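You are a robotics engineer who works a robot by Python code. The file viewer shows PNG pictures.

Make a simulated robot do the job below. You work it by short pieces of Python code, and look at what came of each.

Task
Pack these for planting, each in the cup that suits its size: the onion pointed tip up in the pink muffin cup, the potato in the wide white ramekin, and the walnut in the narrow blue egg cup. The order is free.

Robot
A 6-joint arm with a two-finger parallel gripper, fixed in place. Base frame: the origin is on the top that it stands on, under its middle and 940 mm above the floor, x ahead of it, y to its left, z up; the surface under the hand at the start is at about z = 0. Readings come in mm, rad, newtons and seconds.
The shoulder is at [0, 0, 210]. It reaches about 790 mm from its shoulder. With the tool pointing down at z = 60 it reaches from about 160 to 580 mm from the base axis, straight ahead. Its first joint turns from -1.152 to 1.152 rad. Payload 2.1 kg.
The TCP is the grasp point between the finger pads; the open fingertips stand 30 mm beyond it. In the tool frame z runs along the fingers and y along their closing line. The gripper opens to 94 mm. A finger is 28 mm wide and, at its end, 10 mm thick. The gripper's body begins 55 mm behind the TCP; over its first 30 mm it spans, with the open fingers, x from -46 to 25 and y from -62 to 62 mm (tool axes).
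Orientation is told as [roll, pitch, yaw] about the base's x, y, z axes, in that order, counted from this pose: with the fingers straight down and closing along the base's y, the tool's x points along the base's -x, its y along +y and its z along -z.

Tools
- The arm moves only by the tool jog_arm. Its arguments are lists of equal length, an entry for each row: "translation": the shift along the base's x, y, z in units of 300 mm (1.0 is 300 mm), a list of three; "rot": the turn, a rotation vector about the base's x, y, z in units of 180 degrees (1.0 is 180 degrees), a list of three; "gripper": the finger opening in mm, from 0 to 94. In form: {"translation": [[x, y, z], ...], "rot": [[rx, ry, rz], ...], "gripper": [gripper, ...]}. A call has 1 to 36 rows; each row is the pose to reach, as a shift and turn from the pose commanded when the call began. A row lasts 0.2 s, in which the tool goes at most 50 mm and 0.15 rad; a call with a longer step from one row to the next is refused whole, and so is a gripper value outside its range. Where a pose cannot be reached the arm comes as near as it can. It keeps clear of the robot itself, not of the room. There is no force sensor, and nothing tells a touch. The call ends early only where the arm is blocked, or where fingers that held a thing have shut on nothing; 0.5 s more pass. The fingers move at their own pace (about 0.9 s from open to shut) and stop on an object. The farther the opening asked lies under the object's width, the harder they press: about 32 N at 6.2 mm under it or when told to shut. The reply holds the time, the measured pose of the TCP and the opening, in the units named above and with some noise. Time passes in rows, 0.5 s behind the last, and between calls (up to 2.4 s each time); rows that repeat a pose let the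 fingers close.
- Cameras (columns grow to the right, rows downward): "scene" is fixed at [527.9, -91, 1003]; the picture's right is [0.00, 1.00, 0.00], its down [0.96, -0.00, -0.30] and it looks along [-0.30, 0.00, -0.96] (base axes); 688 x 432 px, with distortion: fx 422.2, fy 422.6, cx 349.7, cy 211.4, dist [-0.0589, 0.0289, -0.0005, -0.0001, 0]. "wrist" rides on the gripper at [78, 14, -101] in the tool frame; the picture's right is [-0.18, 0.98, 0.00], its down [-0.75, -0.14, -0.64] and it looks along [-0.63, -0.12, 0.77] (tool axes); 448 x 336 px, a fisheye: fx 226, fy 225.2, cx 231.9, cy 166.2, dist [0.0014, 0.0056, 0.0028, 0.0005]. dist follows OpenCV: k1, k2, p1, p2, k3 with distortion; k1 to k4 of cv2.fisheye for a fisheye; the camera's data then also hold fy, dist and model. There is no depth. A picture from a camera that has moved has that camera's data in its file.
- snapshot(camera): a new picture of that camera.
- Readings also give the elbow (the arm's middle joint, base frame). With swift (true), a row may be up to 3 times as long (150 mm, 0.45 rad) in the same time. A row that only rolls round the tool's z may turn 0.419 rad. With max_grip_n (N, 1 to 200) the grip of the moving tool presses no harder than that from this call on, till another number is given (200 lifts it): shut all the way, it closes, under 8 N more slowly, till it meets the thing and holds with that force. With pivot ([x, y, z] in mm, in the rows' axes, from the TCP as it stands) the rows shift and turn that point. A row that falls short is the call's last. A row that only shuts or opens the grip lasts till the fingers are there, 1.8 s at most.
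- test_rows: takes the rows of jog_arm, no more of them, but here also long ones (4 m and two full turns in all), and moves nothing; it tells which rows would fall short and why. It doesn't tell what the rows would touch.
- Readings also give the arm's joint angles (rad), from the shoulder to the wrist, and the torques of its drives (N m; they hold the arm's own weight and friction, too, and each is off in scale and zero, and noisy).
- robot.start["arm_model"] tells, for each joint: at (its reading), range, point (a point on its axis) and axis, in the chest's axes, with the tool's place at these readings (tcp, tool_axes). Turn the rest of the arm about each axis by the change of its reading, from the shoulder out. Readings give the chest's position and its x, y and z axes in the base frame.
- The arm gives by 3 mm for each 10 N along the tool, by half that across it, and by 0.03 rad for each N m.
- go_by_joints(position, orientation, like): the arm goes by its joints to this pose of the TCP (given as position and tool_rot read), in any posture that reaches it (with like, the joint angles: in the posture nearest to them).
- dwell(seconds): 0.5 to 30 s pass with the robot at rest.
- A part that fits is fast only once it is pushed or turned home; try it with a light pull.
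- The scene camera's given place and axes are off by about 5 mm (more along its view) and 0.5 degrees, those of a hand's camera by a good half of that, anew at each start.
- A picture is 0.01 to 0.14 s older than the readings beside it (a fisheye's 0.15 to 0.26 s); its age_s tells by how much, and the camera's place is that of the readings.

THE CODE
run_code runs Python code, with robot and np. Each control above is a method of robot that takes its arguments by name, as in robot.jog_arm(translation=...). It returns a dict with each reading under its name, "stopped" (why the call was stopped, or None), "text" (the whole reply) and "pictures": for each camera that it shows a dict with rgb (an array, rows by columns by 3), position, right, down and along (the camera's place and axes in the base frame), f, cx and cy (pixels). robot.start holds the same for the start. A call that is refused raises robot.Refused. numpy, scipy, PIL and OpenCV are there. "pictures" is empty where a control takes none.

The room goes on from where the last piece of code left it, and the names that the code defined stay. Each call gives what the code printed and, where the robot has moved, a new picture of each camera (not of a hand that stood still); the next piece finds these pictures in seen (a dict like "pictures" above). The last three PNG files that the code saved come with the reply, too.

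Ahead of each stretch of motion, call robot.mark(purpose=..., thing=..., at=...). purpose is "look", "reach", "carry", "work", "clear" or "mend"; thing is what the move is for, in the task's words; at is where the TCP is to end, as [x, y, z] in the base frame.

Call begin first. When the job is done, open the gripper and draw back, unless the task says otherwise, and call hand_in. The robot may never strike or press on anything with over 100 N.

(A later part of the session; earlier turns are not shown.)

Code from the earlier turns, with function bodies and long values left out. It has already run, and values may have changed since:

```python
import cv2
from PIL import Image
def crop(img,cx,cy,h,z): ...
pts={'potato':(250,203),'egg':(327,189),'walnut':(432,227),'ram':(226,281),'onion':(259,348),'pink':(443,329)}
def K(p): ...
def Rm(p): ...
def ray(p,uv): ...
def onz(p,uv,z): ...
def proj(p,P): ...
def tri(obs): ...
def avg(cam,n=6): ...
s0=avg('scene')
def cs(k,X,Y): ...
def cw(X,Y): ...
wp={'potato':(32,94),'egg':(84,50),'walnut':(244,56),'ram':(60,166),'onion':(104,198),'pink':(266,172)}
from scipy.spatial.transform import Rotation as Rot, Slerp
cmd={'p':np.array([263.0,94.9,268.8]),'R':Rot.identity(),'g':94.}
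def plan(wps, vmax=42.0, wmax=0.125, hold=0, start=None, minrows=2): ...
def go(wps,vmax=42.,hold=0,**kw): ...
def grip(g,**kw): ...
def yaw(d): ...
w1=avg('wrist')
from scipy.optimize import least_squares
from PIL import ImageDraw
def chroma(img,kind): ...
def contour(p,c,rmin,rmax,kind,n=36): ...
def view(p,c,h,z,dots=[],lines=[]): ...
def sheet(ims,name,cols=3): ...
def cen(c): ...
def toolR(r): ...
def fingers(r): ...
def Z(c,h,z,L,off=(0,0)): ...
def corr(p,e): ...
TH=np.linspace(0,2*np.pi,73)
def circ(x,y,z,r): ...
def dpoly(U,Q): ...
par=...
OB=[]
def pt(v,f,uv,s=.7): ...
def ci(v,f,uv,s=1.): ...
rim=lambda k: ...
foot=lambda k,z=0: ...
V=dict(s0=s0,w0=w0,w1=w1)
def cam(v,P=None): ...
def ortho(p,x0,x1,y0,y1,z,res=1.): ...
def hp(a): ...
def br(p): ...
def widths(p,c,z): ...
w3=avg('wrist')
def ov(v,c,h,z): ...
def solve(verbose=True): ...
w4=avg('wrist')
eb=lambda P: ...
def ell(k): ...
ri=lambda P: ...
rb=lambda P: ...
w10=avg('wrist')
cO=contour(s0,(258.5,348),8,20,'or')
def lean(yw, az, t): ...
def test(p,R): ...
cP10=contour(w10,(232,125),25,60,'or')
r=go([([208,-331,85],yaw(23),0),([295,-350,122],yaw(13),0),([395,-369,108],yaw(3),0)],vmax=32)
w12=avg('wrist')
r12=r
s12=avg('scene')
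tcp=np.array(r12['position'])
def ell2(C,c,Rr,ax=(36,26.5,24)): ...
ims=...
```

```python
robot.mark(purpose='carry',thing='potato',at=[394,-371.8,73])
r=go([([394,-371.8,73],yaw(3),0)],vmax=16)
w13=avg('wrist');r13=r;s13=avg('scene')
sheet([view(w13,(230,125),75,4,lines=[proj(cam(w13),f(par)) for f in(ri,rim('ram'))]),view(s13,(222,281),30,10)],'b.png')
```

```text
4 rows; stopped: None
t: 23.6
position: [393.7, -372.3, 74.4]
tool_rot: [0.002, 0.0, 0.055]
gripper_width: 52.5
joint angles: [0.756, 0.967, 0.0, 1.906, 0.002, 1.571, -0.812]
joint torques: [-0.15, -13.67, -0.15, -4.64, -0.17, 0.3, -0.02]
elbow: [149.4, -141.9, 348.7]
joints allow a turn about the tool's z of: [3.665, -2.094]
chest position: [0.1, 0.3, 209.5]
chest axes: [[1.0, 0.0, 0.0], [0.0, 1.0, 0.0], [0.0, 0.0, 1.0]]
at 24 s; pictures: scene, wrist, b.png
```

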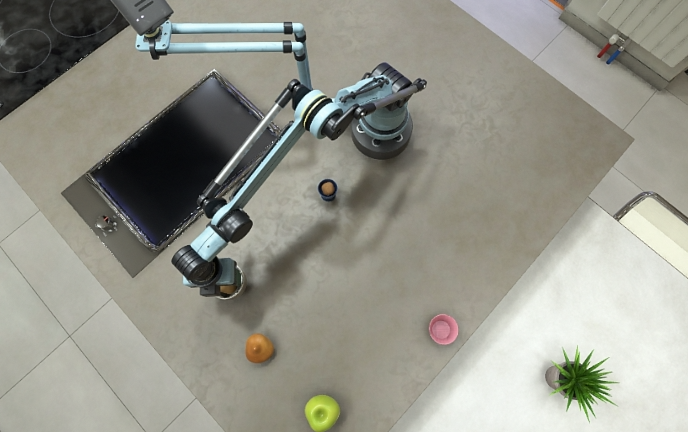

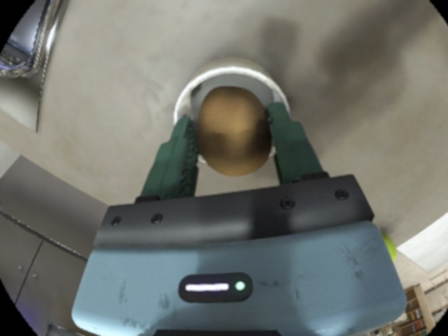

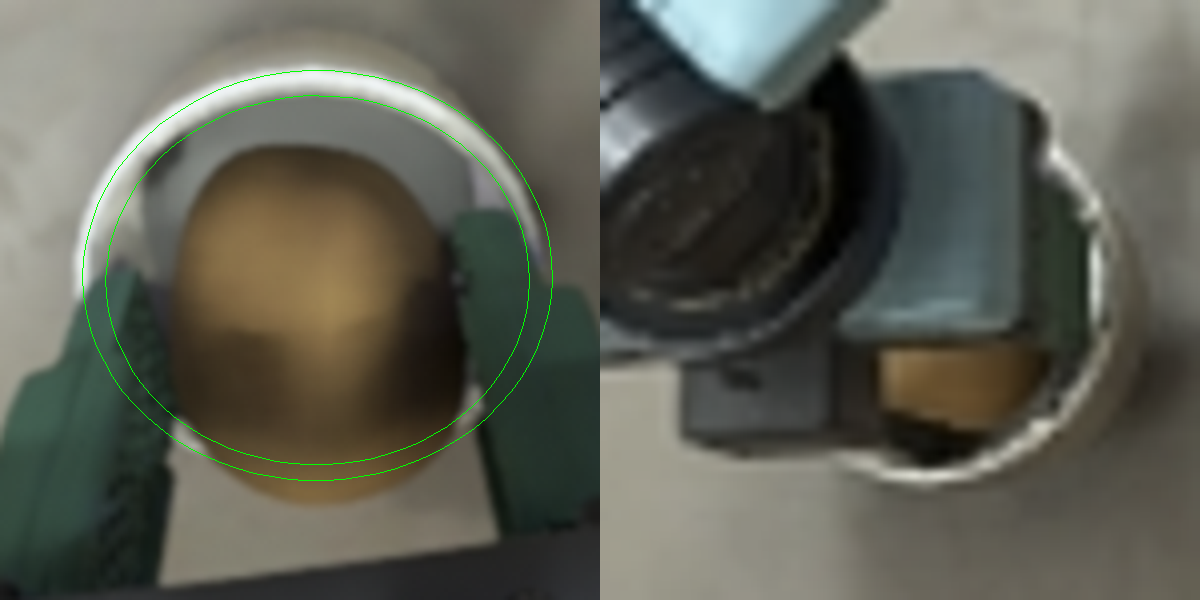

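```python
robot.mark(purpose='clear',thing='potato',at=[394,-371.8,73])
r=grip(66)
w14=avg('wrist');s14=avg('scene')
sheet([view(w14,(230,125),75,4,lines=[proj(cam(w14),f(par)) for f in(ri,rim('ram'))]),view(s14,(222,281),30,10)],'b.png')
# onion side profile
cO3=contour(w3,(34,241),6,22,'or',48);cO4=contour(w4,(25,255),6,22,'or',48)
for p,c in((cam('w3'),cO3),(cam(w4),cO4)):
    d=np.array([545,-289,0])-p['position'];d[2]=0;D=np.linalg.norm(d);d/=D;rr=ray(p,c);Q=p['position']+rr*(D/(rr@d))[:,None]
    print(d,[(round(a),round(b)) for a,b in zip((Q-[545,-289,0])@[-d[1],d[0],0],Q[:,2])])
Q=onz(cam('s0'),cO,27)[:,:2];c0=cen(Q);print(c0)
cO72=contour(s0,(258.5,348),8,20,'or',72);Q=onz(cam('s0'),cO72,27)[:,:2]-c0
an=np.arctan2(Q[:,1],Q[:,0]);B=lambda a:np.stack([np.ones_like(a)]+[f(k*a) for k in range(1,6) for f in(np.cos,np.sin)],1)
co=np.linalg.lstsq(B(an),np.hypot(*Q.T),rcond=None)[0];print(co.round(2))
aa=np.linspace(0,2*np.pi,720);QQ=(B(aa)@co)[:,None]*np.c_[np.cos(aa),np.sin(aa)]
for y in range(-40,25,5):
    T=yaw(-y).apply(np.c_[QQ,0*aa]);print(y,np.ptp(T[:,1]).round(1),T[T[:,1].argmin(),:2].round(1),T[T[:,1].argmax(),:2].round(1))
sheet([view(w3,(34,241),24,10,cO3),view(w4,(25,255),24,10,cO4),view(s0,(258,348),24,10,cO72)],'a.png')
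```

```text
stopped: None
t: 24.4
position: [392.6, -371.7, 72.0]
tool_rot: [0.002, -0.002, 0.055]
gripper_width: 66.3
joint angles: [0.757, 0.967, 0.0, 1.911, 0.002, 1.571, -0.813]
joint torques: [-0.9, -13.17, -0.15, -5.79, -0.02, 0.05, 0.02]
elbow: [149.4, -141.9, 348.7]
joints allow a turn about the tool's z of: [3.665, -2.094]
chest position: [0.1, 0.3, 209.5]
chest axes: [[1.0, 0.0, 0.0], [0.0, 1.0, 0.0], [0.0, 0.0, 1.0]]
[ 0.74145959 -0.67099752  0.        ] [(27, 6), (28, 10), (29, 14), (28, 18), (28, 22), (26, 25), (23, 29), (21, 31), (19, 34), (17, 36), (15, 38), (13, 41), (10, 43), (8, 46), (6, 49), (3, 53), (-2, 62), (-6, 62), (-5, 42), (-6, 40), (-8, 38), (-9, 37), (-10, 35), (-26, 46), (-28, 42), (-29, 38), (-31, 34), (-32, 30), (-32, 26), (-31, 21), (-30, 17), (-29, 12), (-28, 8), (-26, 3), (-23, -1), (-19, -3), (-14, -4), (-9, -5), (-5, -5), (-2, -6), (2, -5), (5, -5), (9, -4), (12, -4), (16, -3), (19, -2), (22, 0), (25, 3)]
[ 0.74355399 -0.6686759   0.        ] [(24, 5), (26, 9), (27, 13), (27, 17), (27, 21), (25, 25), (22, 29), (20, 32), (20, 36), (16, 38), (13, 40), (10, 42), (8, 45), (5, 48), (2, 52), (-1, 57), (-6, 60), (-7, 42), (-9, 40), (-10, 39), (-19, 49), (-22, 47), (-27, 47), (-29, 44), (-32, 41), (-35, 38), (-33, 32), (-33, 28), (-32, 24), (-32, 20), (-31, 16), (-30, 12), (-29, 8), (-27, 4), (-24, 0), (-20, -2), (-16, -2), (-12, -3), (-8, -4), (-5, -4), (-2, -3), (2, -3), (5, -3), (8, -3), (12, -3), (15, -2), (19, 0), (22, 2)]
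[ 544.57316421 -289.1379594 ]
[31.07  0.06 -0.   -0.12  0.91 -0.55 -1.76 -0.09 -0.   -0.1   0.33]
-40 64.6 [ -3.  -32.9] [-4.5 31.7]
-35 64.7 [ -3.8 -32.6] [-4.6 32.1]
-30 64.7 [ -4.9 -32.2] [-4.  32.5]
-25 64.6 [ -5.7 -31.8] [-3.5 32.8]
-20 64.3 [ -6.2 -31.2] [-2.7 33.1]
-15 64.0 [ -6.6 -30.7] [-1.5 33.3]
-10 63.5 [ -6.8 -30.1] [-0.6 33.4]
-5 62.9 [ -6.4 -29.5] [ 0.5 33.4]
0 62.3 [ -3.4 -29. ] [ 1.7 33.3]
5 62.3 [  4.8 -29.2] [ 2.8 33.1]
10 62.4 [  6.  -29.7] [ 4.2 32.7]
15 62.6 [  6.1 -30.2] [ 5.3 32.3]
20 62.6 [  5.7 -30.7] [ 6.1 31.8]
at 24 s; pictures: scene, wrist, b.png, a.png
```

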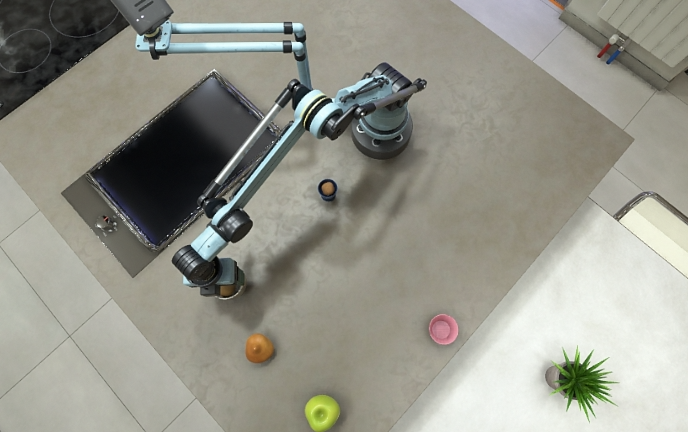

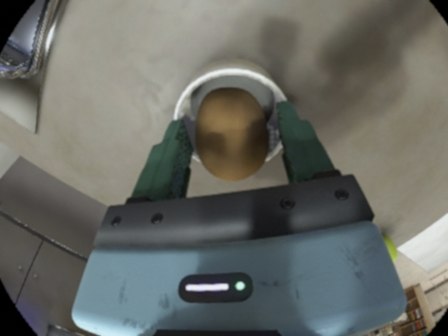

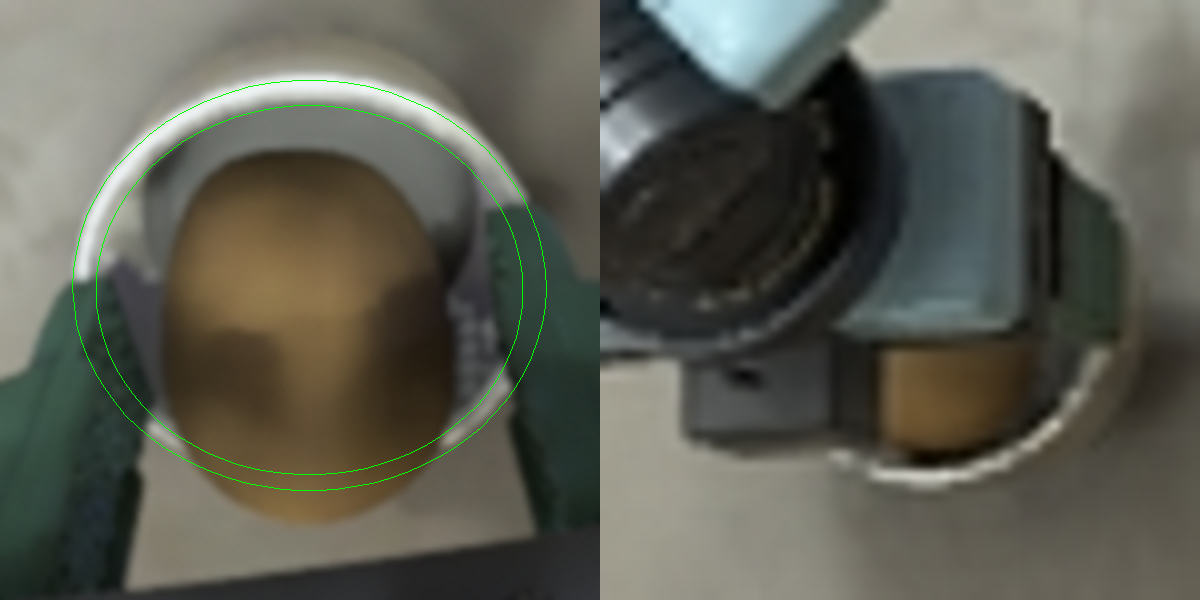

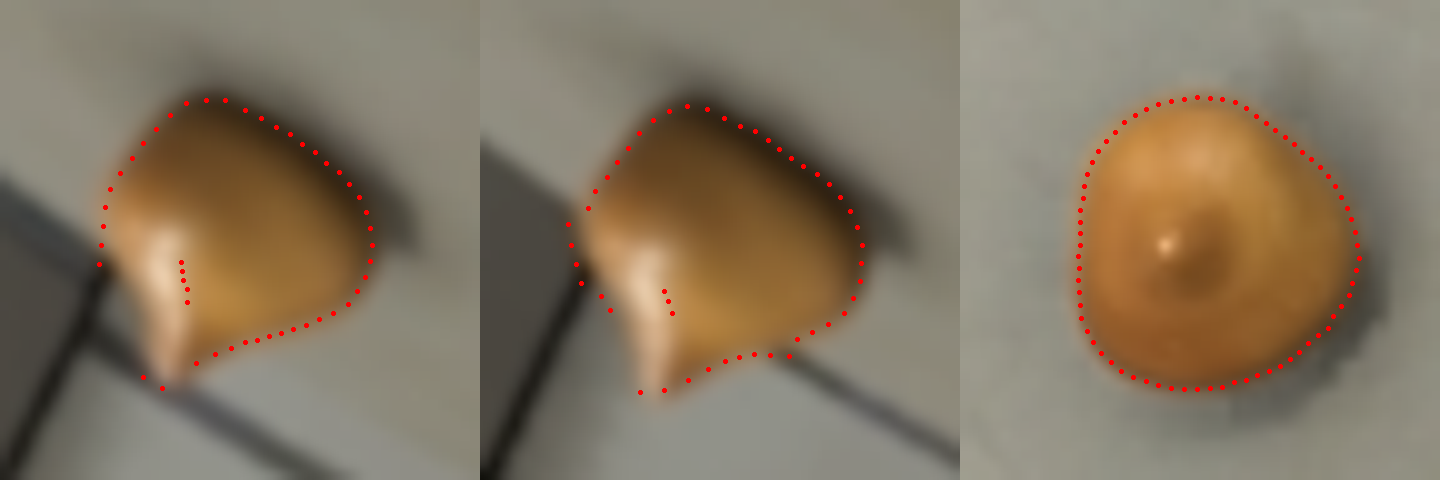

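```python
RO=lean(2,2,11)
wps=[([398,-370,116],lean(3,3,1),72),([462,-330,130],lean(2.5,2.5,7),88),([529,-287.5,105],RO,90)]
t=robot.test_rows(**plan(wps,vmax=36))['text'];print(t)
if t.startswith('every'):
    robot.mark(purpose='reach',thing='onion',at=[542,-287,38])
    r=go(wps,vmax=36)
    w15=avg('wrist');V['w15']=w15;s15=avg('scene');r15=r
    view(w15,(230,115),90,6,lines=[proj(cam(w15),np.c_[QQ+c0,22+0*aa])],dots=proj(cam(w15),par['tip'])).save('b.png')
```

```text
every row is in reach
8 rows; stopped: None
t: 26.4
position: [527.5, -288.7, 104.2]
tool_rot: [-0.001, -0.186, 0.035]
gripper_width: 89.5
joint angles: [0.532, 1.094, 0.0, 1.679, 0.099, 1.414, -0.576]
joint torques: [-0.72, -15.2, -0.11, -5.85, 0.2, -0.23, 0.0]
elbow: [192.5, -112.8, 324.2]
joints allow a turn about the tool's z of: [3.491, -2.443]
chest position: [0.1, 0.3, 209.5]
chest axes: [[1.0, 0.0, 0.0], [0.0, 1.0, 0.0], [0.0, 0.0, 1.0]]
at 26 s; pictures: scene, wrist, b.png
```

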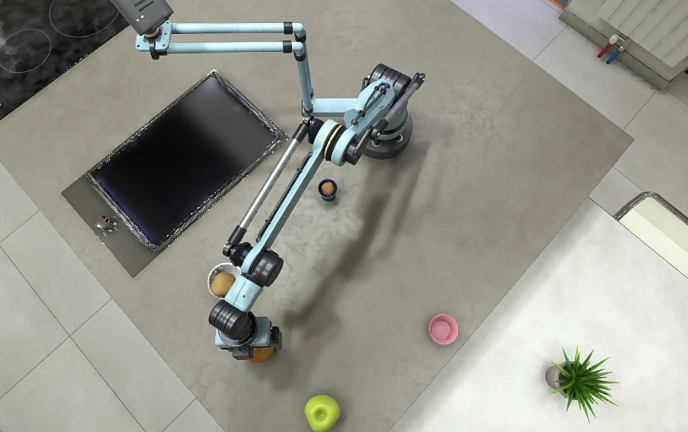

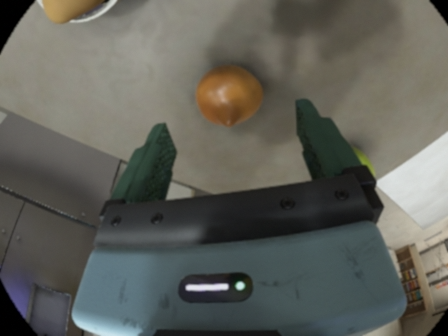

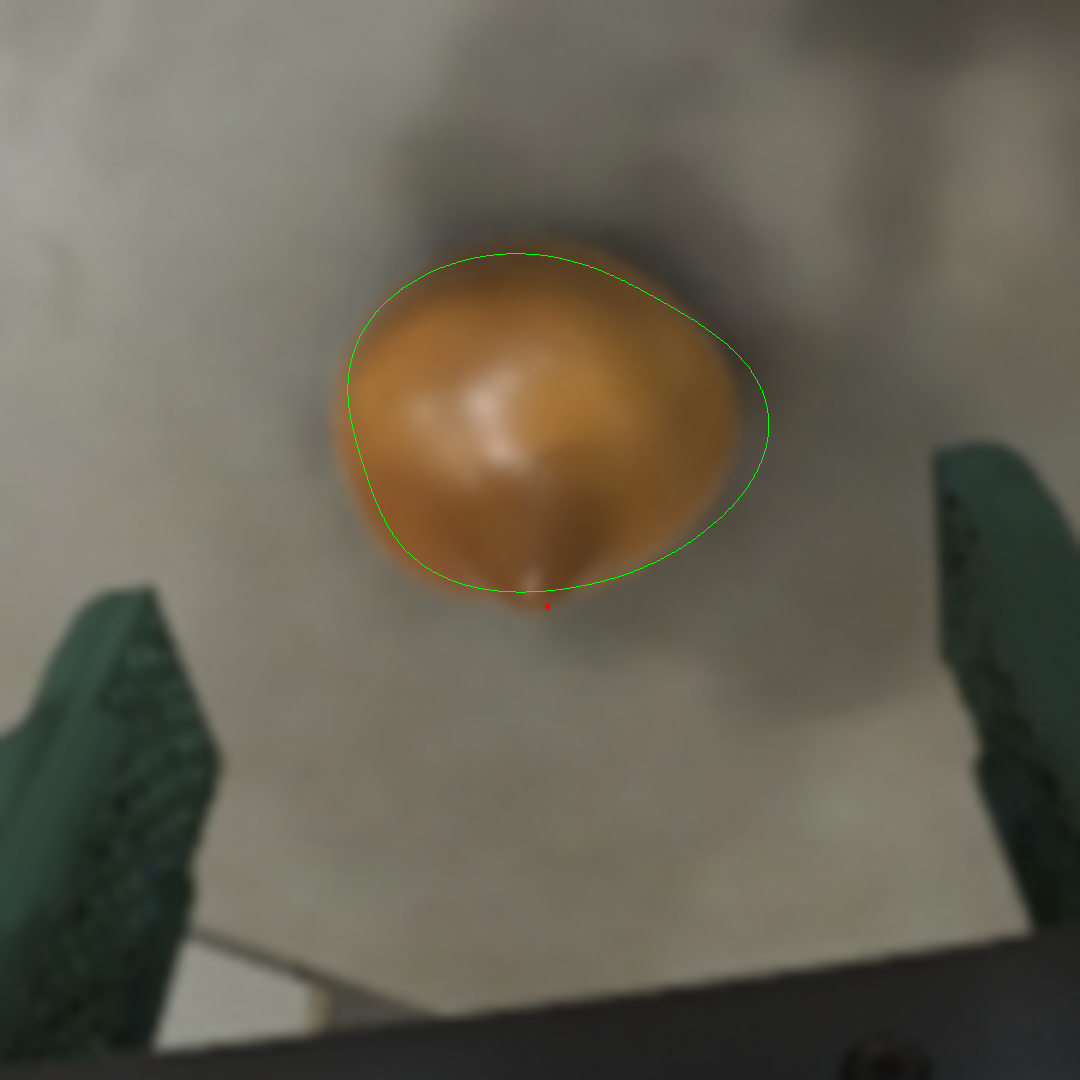

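```python
pt('w15',lambda P:P['tip'],Z((230,115),90,6,[(533,598)]),1)
robot.mark(purpose='reach',thing='onion',at=[542.3,-290,38])
r=go([([542.3,-290,38],RO,78)],vmax=26)
w16=avg('wrist');V['w16']=w16
r=grip(0,max_grip_n=7.5)
w17=avg('wrist');r17=r
sheet([view(w,(230,135),90,4,dots=proj(cam(w),par['tip'])) for w in(w16,w17)],'b.png')
```

```text
5 rows; stopped: None
t: 27.8
position: [541.0, -290.2, 38.8]
tool_rot: [0.001, -0.194, 0.035]
gripper_width: 77.8
joint angles: [0.524, 1.265, 0.0, 1.791, 0.103, 1.407, -0.569]
joint torques: [-0.54, -15.16, -0.11, -6.2, 0.17, -0.2, -0.03]
elbow: [204.2, -120.1, 285.0]
joints allow a turn about the tool's z of: [3.491, -2.443]
chest position: [0.1, 0.3, 209.5]
chest axes: [[1.0, 0.0, 0.0], [0.0, 1.0, 0.0], [0.0, 0.0, 1.0]]
stopped: None
t: 29.2
position: [541.0, -290.4, 38.8]
tool_rot: [-0.003, -0.194, 0.036]
gripper_width: 65.1
joint angles: [0.524, 1.265, 0.0, 1.791, 0.103, 1.405, -0.569]
joint torques: [-0.83, -15.18, -0.09, -6.06, 0.21, -0.17, 0.0]
elbow: [204.2, -120.1, 285.0]
joints allow a turn about the tool's z of: [3.491, -2.443]
chest position: [0.1, 0.3, 209.5]
chest axes: [[1.0, 0.0, 0.0], [0.0, 1.0, 0.0], [0.0, 0.0, 1.0]]
at 29 s; pictures: scene, wrist, b.png
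```

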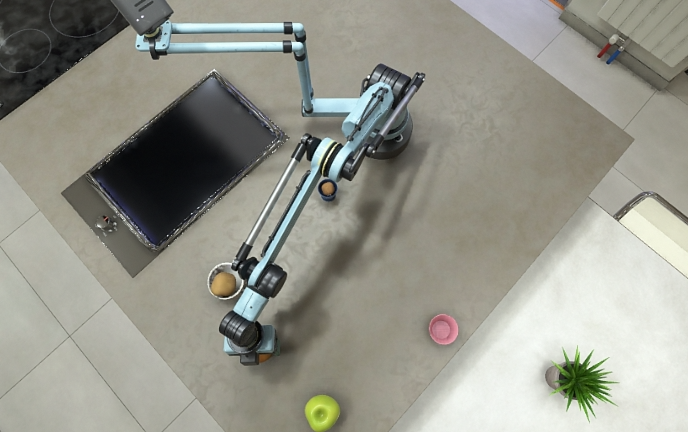

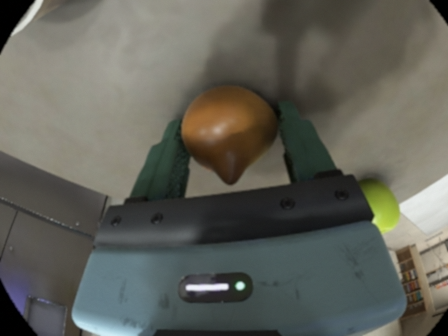

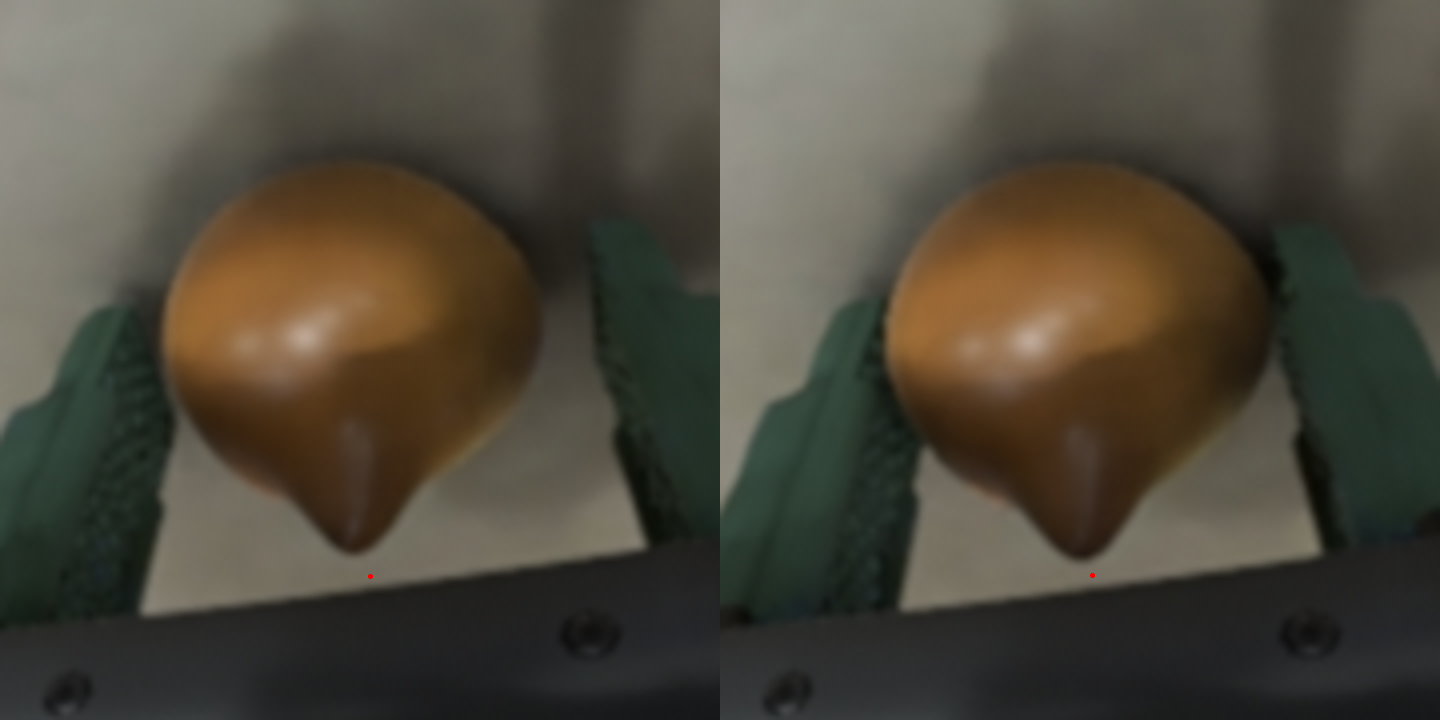

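```python
print(robot.snapshot(camera='wrist')['text'])
r=grip(0,max_grip_n=24)
w18=avg('wrist');r18=r
sheet([view(w,(230,135),90,4,dots=proj(cam(w),par['tip'])) for w in(w17,w18)],'b.png')
```

```text
taken
stopped: None
t: 29.9
position: [541.0, -290.3, 38.8]
tool_rot: [-0.003, -0.194, 0.036]
gripper_width: 64.6
joint angles: [0.524, 1.265, 0.0, 1.791, 0.103, 1.405, -0.569]
joint torques: [-0.81, -15.28, -0.07, -5.99, 0.15, -0.2, 0.01]
elbow: [204.2, -120.1, 285.0]
joints allow a turn about the tool's z of: [3.491, -2.443]
chest position: [0.1, 0.3, 209.5]
chest axes: [[1.0, 0.0, 0.0], [0.0, 1.0, 0.0], [0.0, 0.0, 1.0]]
at 30 s; pictures: scene, wrist, b.png
```

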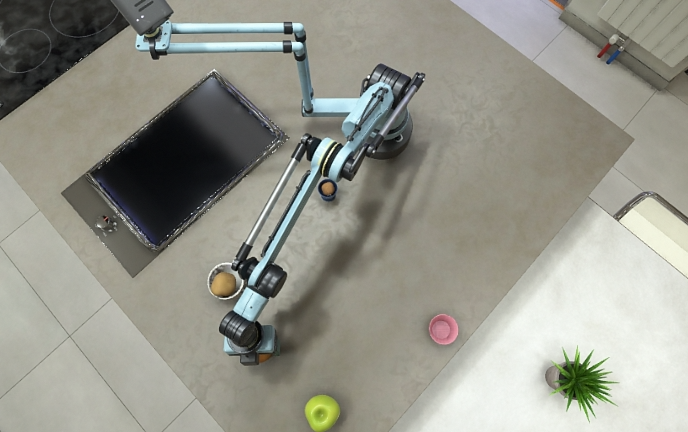

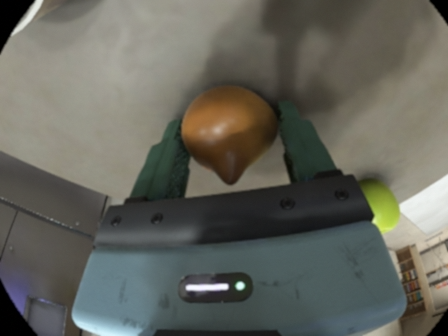

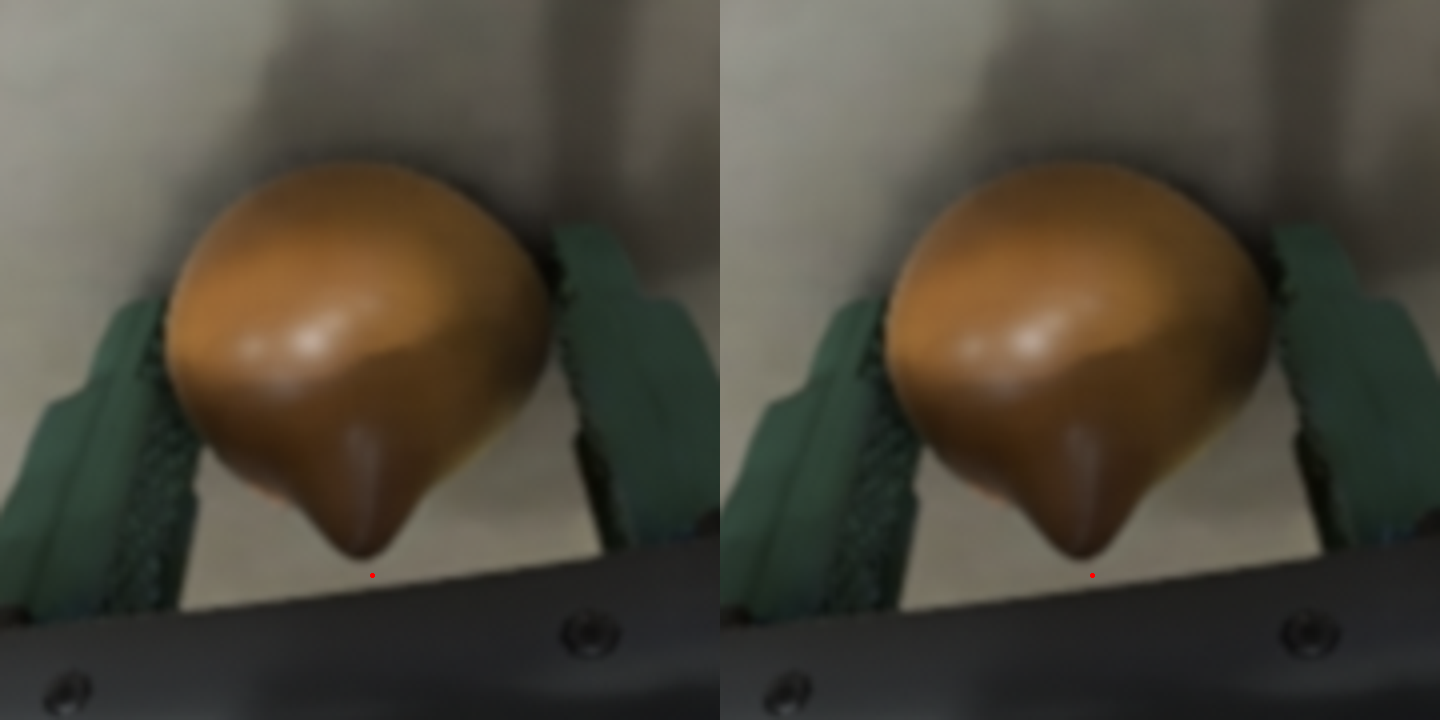

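```python
wps=[([539,-283,78],RO,0),([524,-130,122],RO,0),([508,40,128],RO,0),([501,122,112],RO,0)]
t=robot.test_rows(**plan(wps,vmax=34))['text'];print(t)
if t.startswith('every'):
    robot.mark(purpose='carry',thing='onion',at=[501,123,60])
    r=go(wps,vmax=34)
    w19=avg('wrist');V['w19']=w19;s19=avg('scene');r19=r
    ov('w19',(230,120),90,6).save('b.png')
    sheet([view(s19,pts[k],30,8) for k in('pink','ram','egg')],'a.png')
```

```text
every row is in reach
16 rows; stopped: None
t: 33.5
position: [501.2, 123.7, 110.6]
tool_rot: [-0.003, -0.195, 0.035]
gripper_width: 64.6
joint angles: [-0.257, 0.654, 0.0, 2.007, -0.045, 1.382, 0.227]
joint torques: [-0.56, -11.84, -0.11, -5.81, 0.09, -0.3, -0.05]
elbow: [145.6, 42.2, 407.2]
joints allow a turn about the tool's z of: [2.793, -3.142]
chest position: [0.1, 0.3, 209.5]
chest axes: [[1.0, 0.0, 0.0], [0.0, 1.0, 0.0], [0.0, 0.0, 1.0]]
at 34 s; pictures: scene, wrist, b.png, a.png
```

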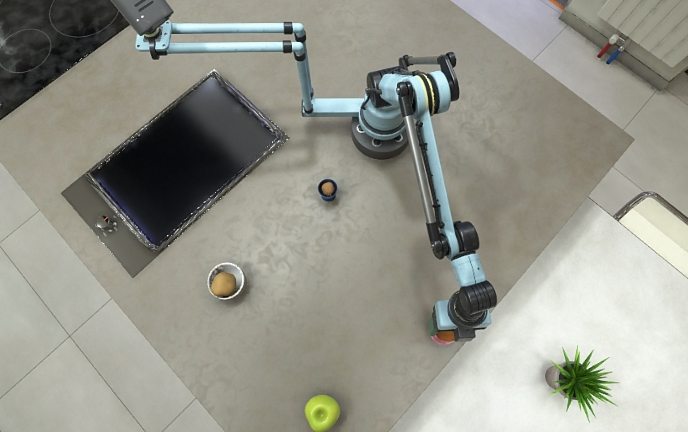

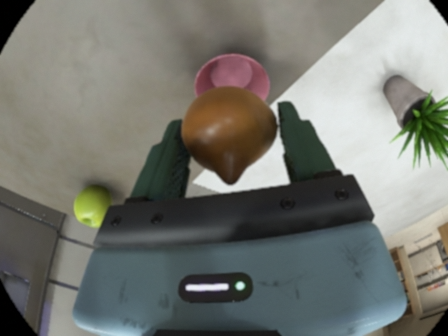

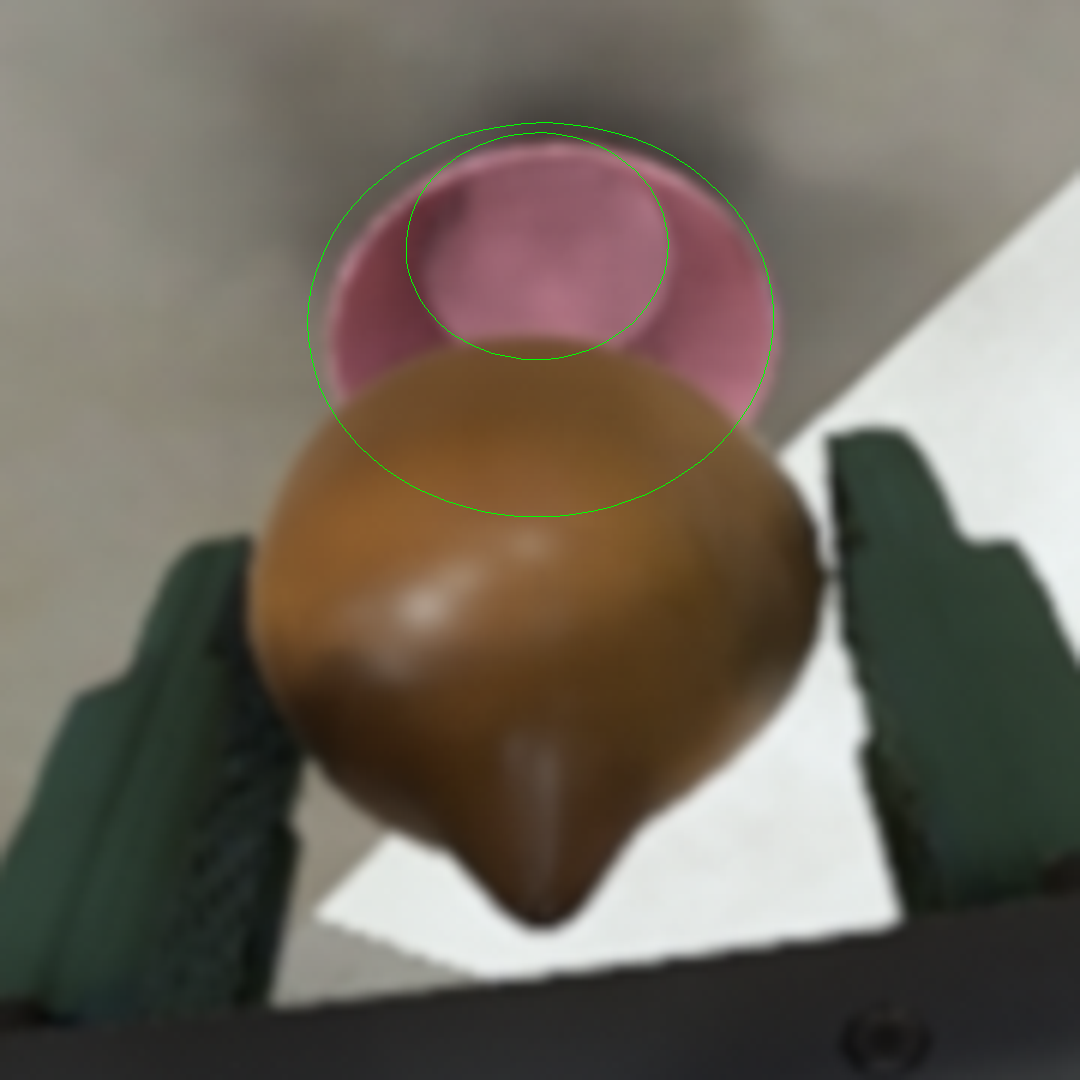

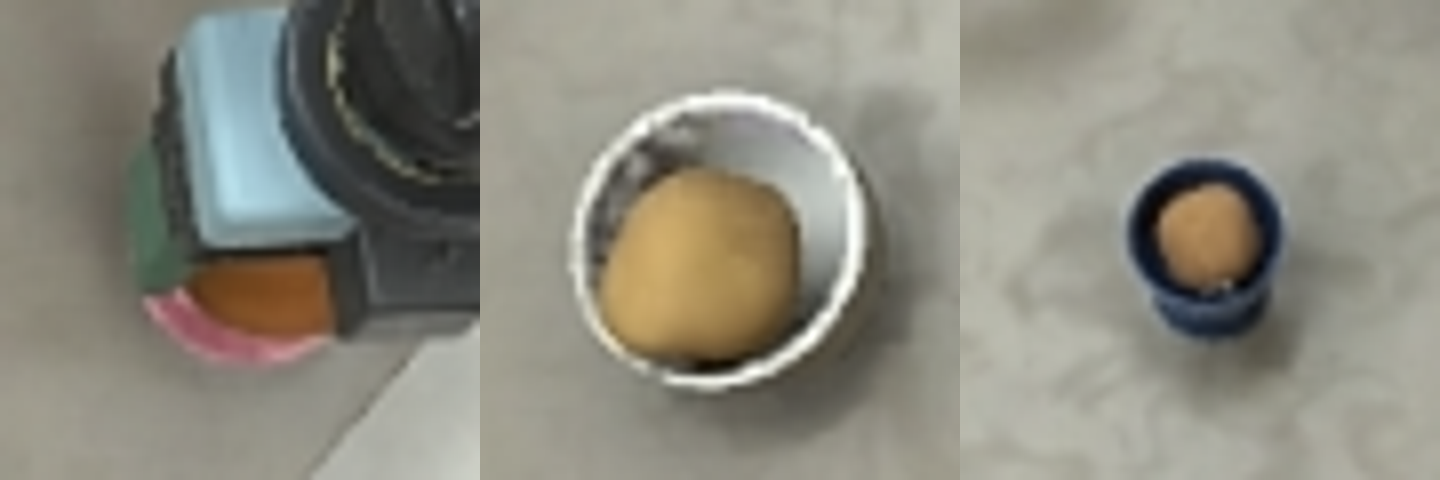

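```python
ci('w19',rim('pink'),Z((230,120),90,6,[(338,402),(325,335),(345,255),(405,187),(480,150),(555,140),(640,156),(715,200),(765,265),(780,335),(762,410)]),.7)
ci('w19',foot('pink',2),Z((230,120),90,6,[(450,335),(420,270),(672,260),(640,330)]),1.2)
pt('w16',lambda P:P['tip'],Z((230,135),90,4,[(353,548)]),1.5)
solve(False)
x,y,h,R1,R0=par['pink']
# onion silhouettes -> visual hull, in the place where it stood
from matplotlib.path import Path
```

```text
es [ 0.9  0.  -2.9 -2.   4.8  3.1] +- [3.5 3.4 2.7 3.4 3.4 2.9]
ew [ 0.5  4.3 -4.6  0.8 -1.5 -0.2] +- [0.6 0.6 1.1 3.5 3.2 2.7]
wal [264.3 113.7  12.6] +- [1.2 1.  1.9]
pot [ 201.8 -331.    18.2] +- [1.3 1.9 2.1]
egg [ 173.  -139.8   44.6   24.2   19.3] +- [0.8 0.8 1.1 0.2 0.4]
ram [ 395.6 -371.    40.6   42.3   35.8] +- [1.1 1.1 1.4 0.4 4.9]
pink [505.8 123.9  28.3  33.3  20.4] +- [1.4 1.1 2.  0.4 0.6]
tip [ 545.5 -292.3   58.5] +- [1.8 1.1 1.8]
e_w0 [ 0.   0.2 -0.3 -1.7  1.2 -2. ] +- [0.9 0.9 0.9 3.1 2.8 3. ]
e_w1 [-0.4  1.4 -0.2  0.3 -1.1 -2.1] +- [0.8 1.  0.9 3.6 3.  3.3]
wal2 [219.1  87.4  11.3] +- [1.2 1.  2. ]
e_w2 [-0.7 -0.1 -0.2  1.1 -2.5  0.2] +- [0.9 0.9 1.  4.1 4.1 4. ]
e_w3 [ 0.4  0.  -0.   0.9 -0.3 10.1] +- [0.9 0.8 0.9 4.  3.5 4.2]
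eggb [19.7  9.9] +- [1.8 0.3]
e_w6 [ 0.4 -0.2 -0.1 -0.9  0.6 -0.4] +- [0.8 0.8 0.8 3.5 3.2 3.5]
pe [ 201.8 -330.4   18.5   37.2   27.    25.8   20.5] +- [1.  0.9 1.4 0.5 0.4 1.  1.9]
e_w7 [-0.1  0.4 -0.4 -3.  -2.4 -1.9] +- [0.8 0.8 0.9 4.2 3.8 4.1]
rami [38.   5.  35.2] +- [0.4 2.  2. ]
e_w9 [ 0.1 -0.2  0.2  1.   0.8  0.1] +- [0.8 0.8 0.9 4.1 4.2 4.9]
e_w10 [-0.2  0.5 -0.2 -1.8 -0.5 -0.2] +- [0.8 0.8 0.9 4.5 4.5 5. ]
e_w12 [ 0.4 -0.2 -0.1  0.9  2.3  0.8] +- [0.9 0.8 0.9 4.3 4.5 5. ]
e_w15 [ 0.1 -0.1 -0.   0.5  0.3  0.1] +- [0.9 0.9 1.  4.5 4.5 5. ]
e_w16 [ 0.3  0.8 -0.  -2.3  1.  -0.1] +- [0.9 0.9 1.  5.  4.8 5. ]
e_w19 [-0.5 -0.3 -0.4  2.  -2.4 -0.9] +- [0.9 0.9 1.  4.5 4.5 4.9]
Traceback (most recent call last):
  File "code30", line 8, in <module>
    from matplotlib.path import Path
ModuleNotFoundError: No module named 'matplotlib'
at 34 s; pictures: none, as the robot has not moved
```

```python
robot.mark(purpose='carry',thing='onion',at=[502.8,125.3,59.5])
r=go([([502.8,125.3,59.5],RO,0)],vmax=18)
w20=avg('wrist');V['w20']=w20;s20=avg('scene');r20=r
ov('w20',(230,130),80,7).save('b.png')
view(s20,pts['pink'],30,12).save('a.png')
```

```text
5 rows; stopped: None
t: 34.8
position: [502.9, 124.6, 67.3]
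tool_rot: [-0.004, -0.202, 0.034]
gripper_width: 64.7
joint angles: [-0.262, 0.745, 0.0, 2.14, -0.051, 1.377, 0.232]
joint torques: [-1.3, -8.51, -0.11, -0.76, 0.32, 0.58, 0.04]
elbow: [161.4, 42.6, 392.7]
joints allow a turn about the tool's z of: [2.793, -3.142]
chest position: [0.1, 0.3, 209.5]
chest axes: [[1.0, 0.0, 0.0003], [0.0, 1.0, 0.0001], [-0.0003, -0.0001, 1.0]]
at 35 s; pictures: scene, wrist, b.png, a.png
```

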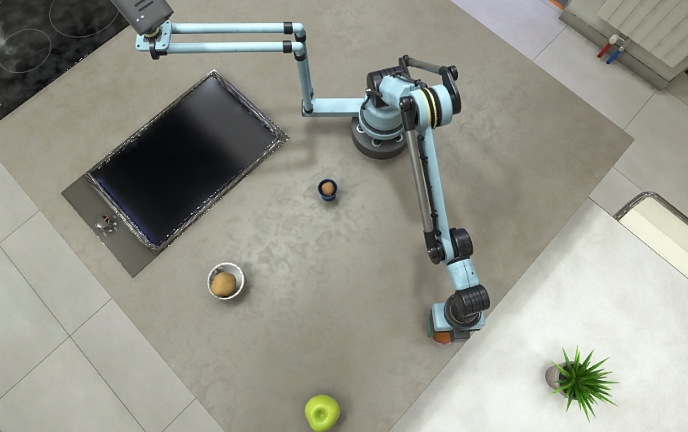

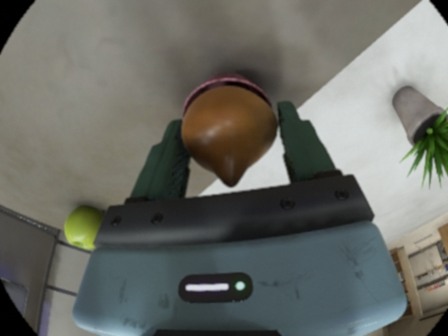

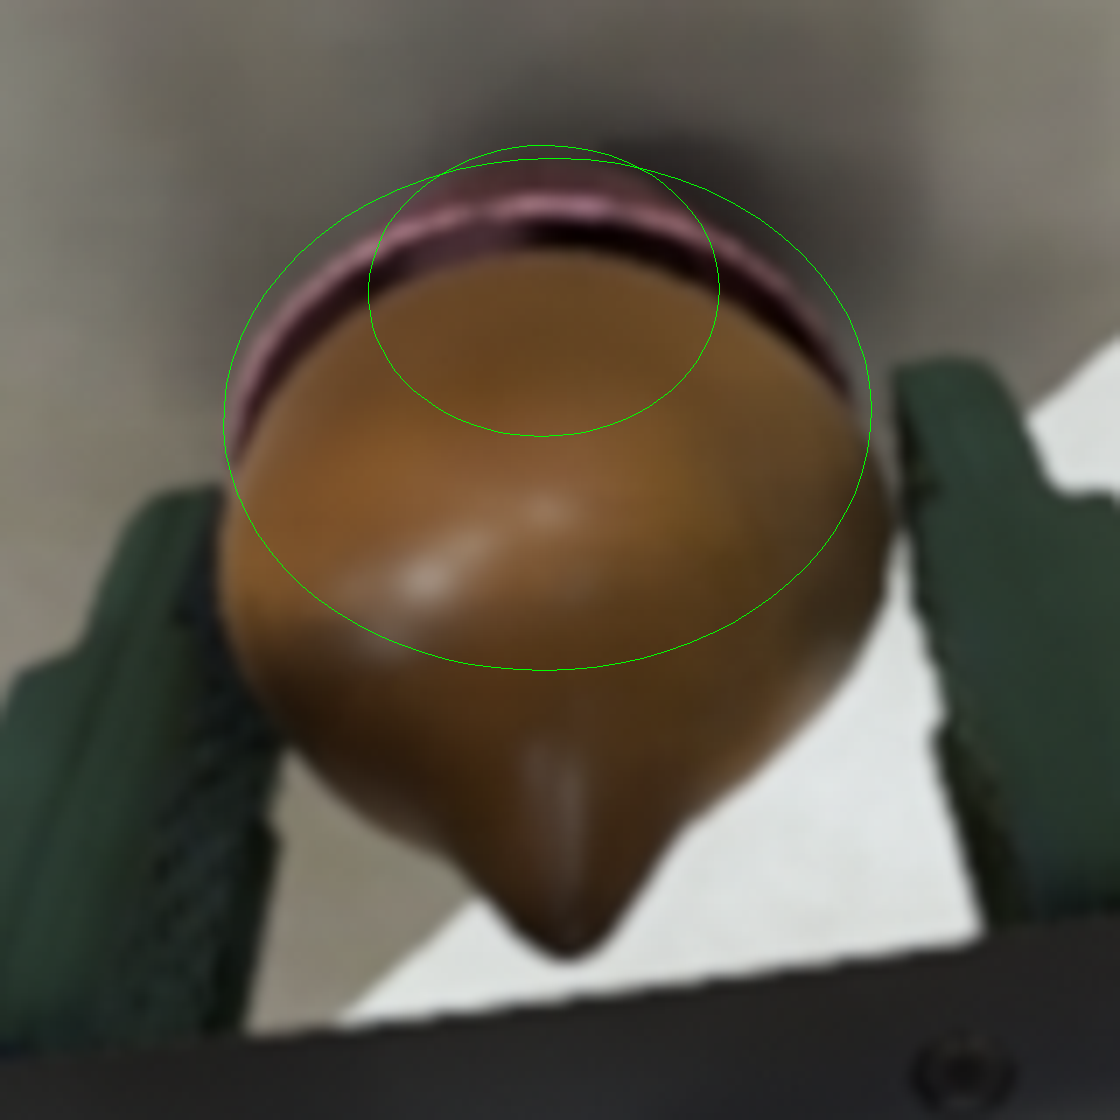

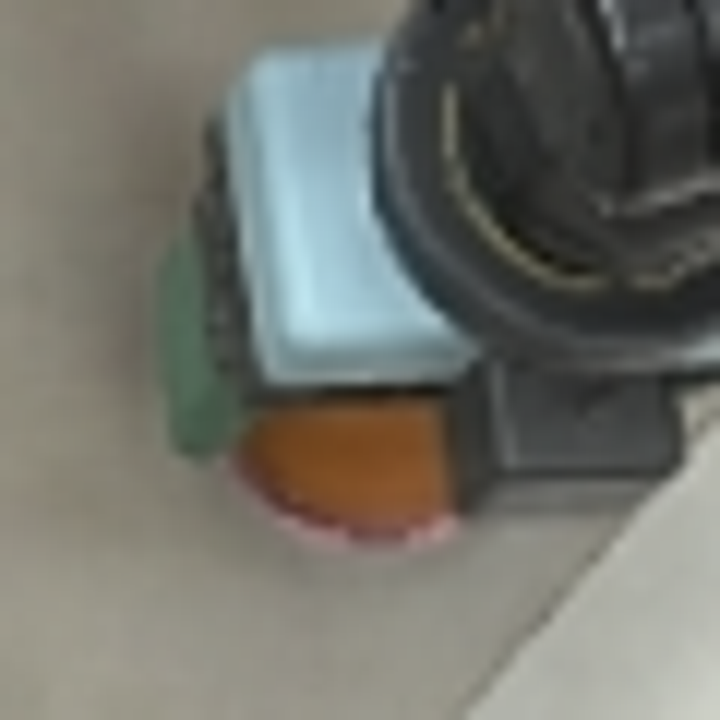

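```python
def rect(p,C,half=50,res=.2):
    C=np.array(C,float);d=C-p['position'];d/=np.linalg.norm(d);u=np.cross(d,[0,0,1.]);u/=np.linalg.norm(u);v=np.cross(u,d)
    a=np.arange(-half,half,res);A,Bb=np.meshgrid(a,-a);P=C+A[...,None]*u+Bb[...,None]*v
    U=proj(p,P.reshape(-1,3)).astype(np.float32).reshape(*A.shape,2)
    im=Image.fromarray(cv2.remap(br2(p['rgb']),U[...,0],U[...,1],cv2.INTER_CUBIC))
    def to(Q):
        Q=np.array(Q,float)-p['position'];Q=Q*(np.linalg.norm(C-p['position'])/(Q@d))[:,None];return [((q@u+half)/res,(half-q@v)/res) for q in Q]
    return im,to
br2=lambda a:(255*(a/255.)**.65).astype(np.uint8)
ims=[]
for v in('w1','w2','w3','w15','w16','s0'):
    im,to=rect(cam(v),[544.5,-292,25],48);d=ImageDraw.Draw(im)
    d.line(to(circ(544.5,-292,0,24)),fill=(0,255,0));d.line(to(np.c_[QQ+[544.5,-292],22+0*aa]),fill=(0,255,255));ims.append(im)
sheet(ims,'a.png')
ro=Z((230,130),80,7,[(226,460),(232,385),(285,300),(370,232),(460,199),(550,190),(650,202),(740,243),(810,315),(852,392)])
def green(p):
    q=dict(p);a=p['rgb'].copy();a[...,0]=a[...,1];q['rgb']=a;return q
cA=[contour(green(s0),(322,413),10,24,'or'),contour(green(w19),(94,205),10,30,'or'),contour(green(w20),(86,228),10,30,'or')]
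for z in(26,28,30,33):
    Q=onz(cam(w20),ro,z);f=least_squares(lambda x:np.hypot(Q[:,0]-x[0],Q[:,1]-x[1])-x[2],[505,124,33]);print(z,f.x)
# plant pot as landmark
sheet([view(w,c,40,6) for w,c in((w19,(405,100)),(w20,(412,112)),(w1,(392,205)))],'b.png')
```

```text
26 [510.18635791 122.41289026  33.31168132]
28 [508.61454754 122.64115182  32.80530103]
30 [507.04273715 122.86941338  32.29892074]
33 [504.68502163 123.2118057   31.53935033]
at 35 s; pictures: a.png, b.png
```

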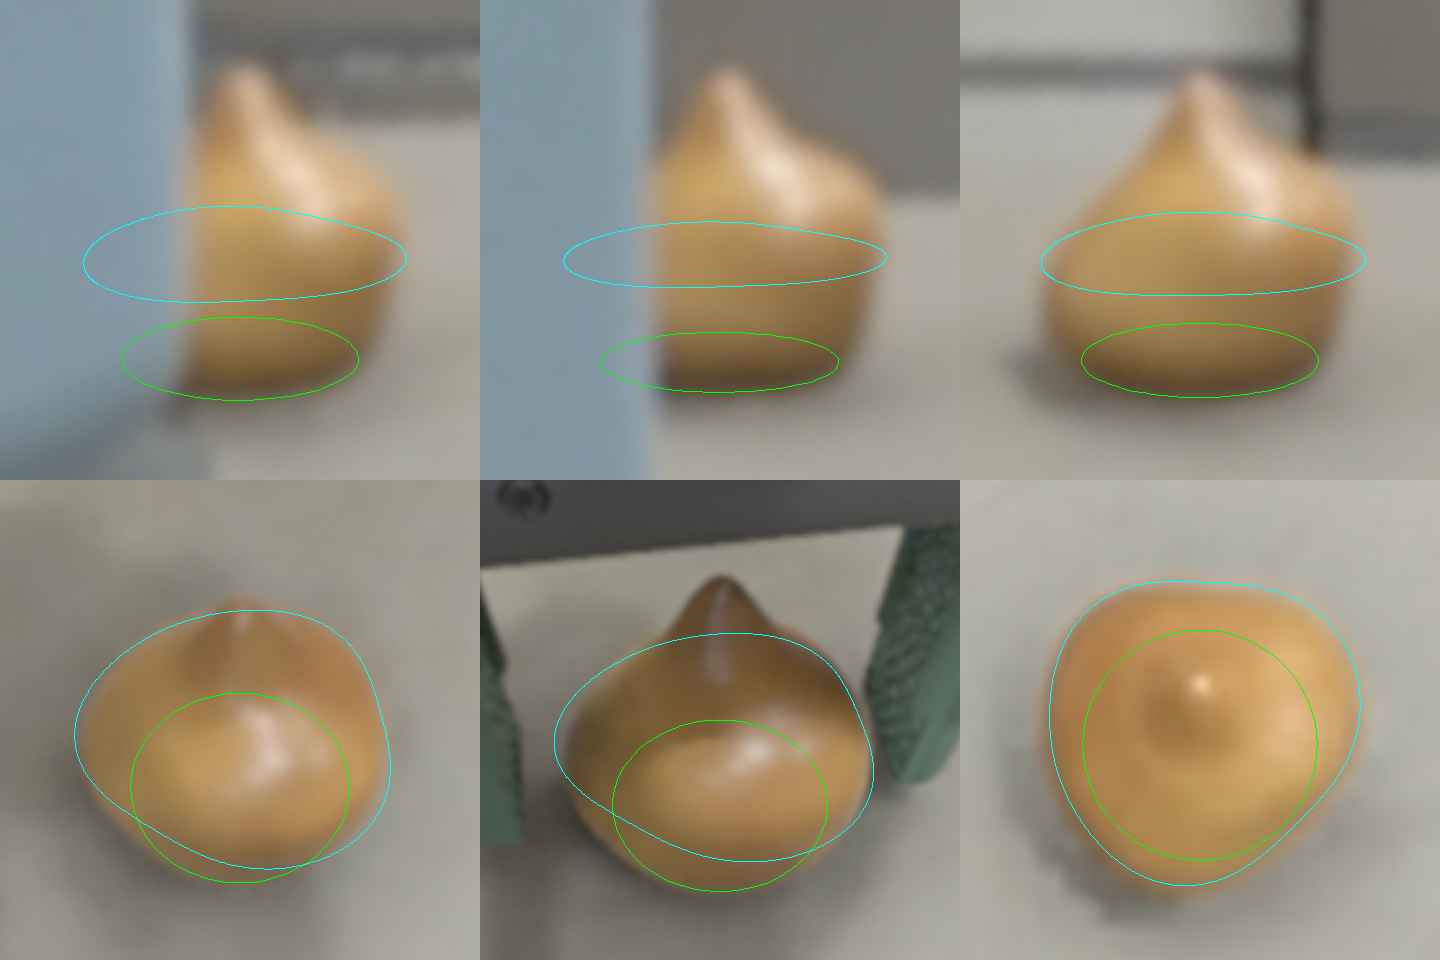

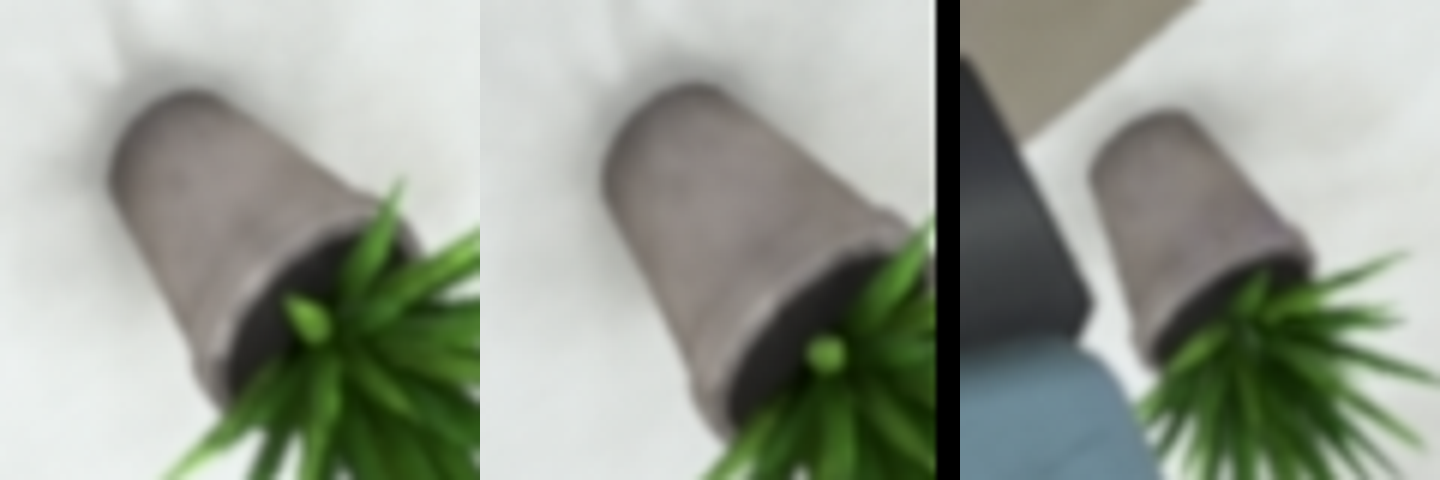

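```python
V['s20']=s20
par['apple']=np.array([690,-150,38.])
for v,c in zip(('s0','w19'),cA[:2]): pass
ims=[]
for p in(s14,s19,s20):
    ims.append(view(p,(443,333),20,12,lines=[proj(cam(p),rim('pink')(par))]))
# pose error of w20 against w19 from the lower table's edge and the plant pot
def band(p): 
    q=dict(p);return q
for z0,box in((0,(430,760,-230,380)),):
    A=ortho(cam(w19),*box,z0,.7);Bq=ortho(cam(w20),*box,z0,.7)
    Image.fromarray(np.vstack([A,Bq,np.dstack([A[...,1],Bq[...,1],Bq[...,1]])])).save('b.png')
ims+=[view(br(w20),(230,95),48,5),view(br(w19),(232,75),48,5),ov('w0',wp['pink'],24,10)]
sheet(ims,'a.png')
```

```text
at 35 s; pictures: b.png, a.png
```

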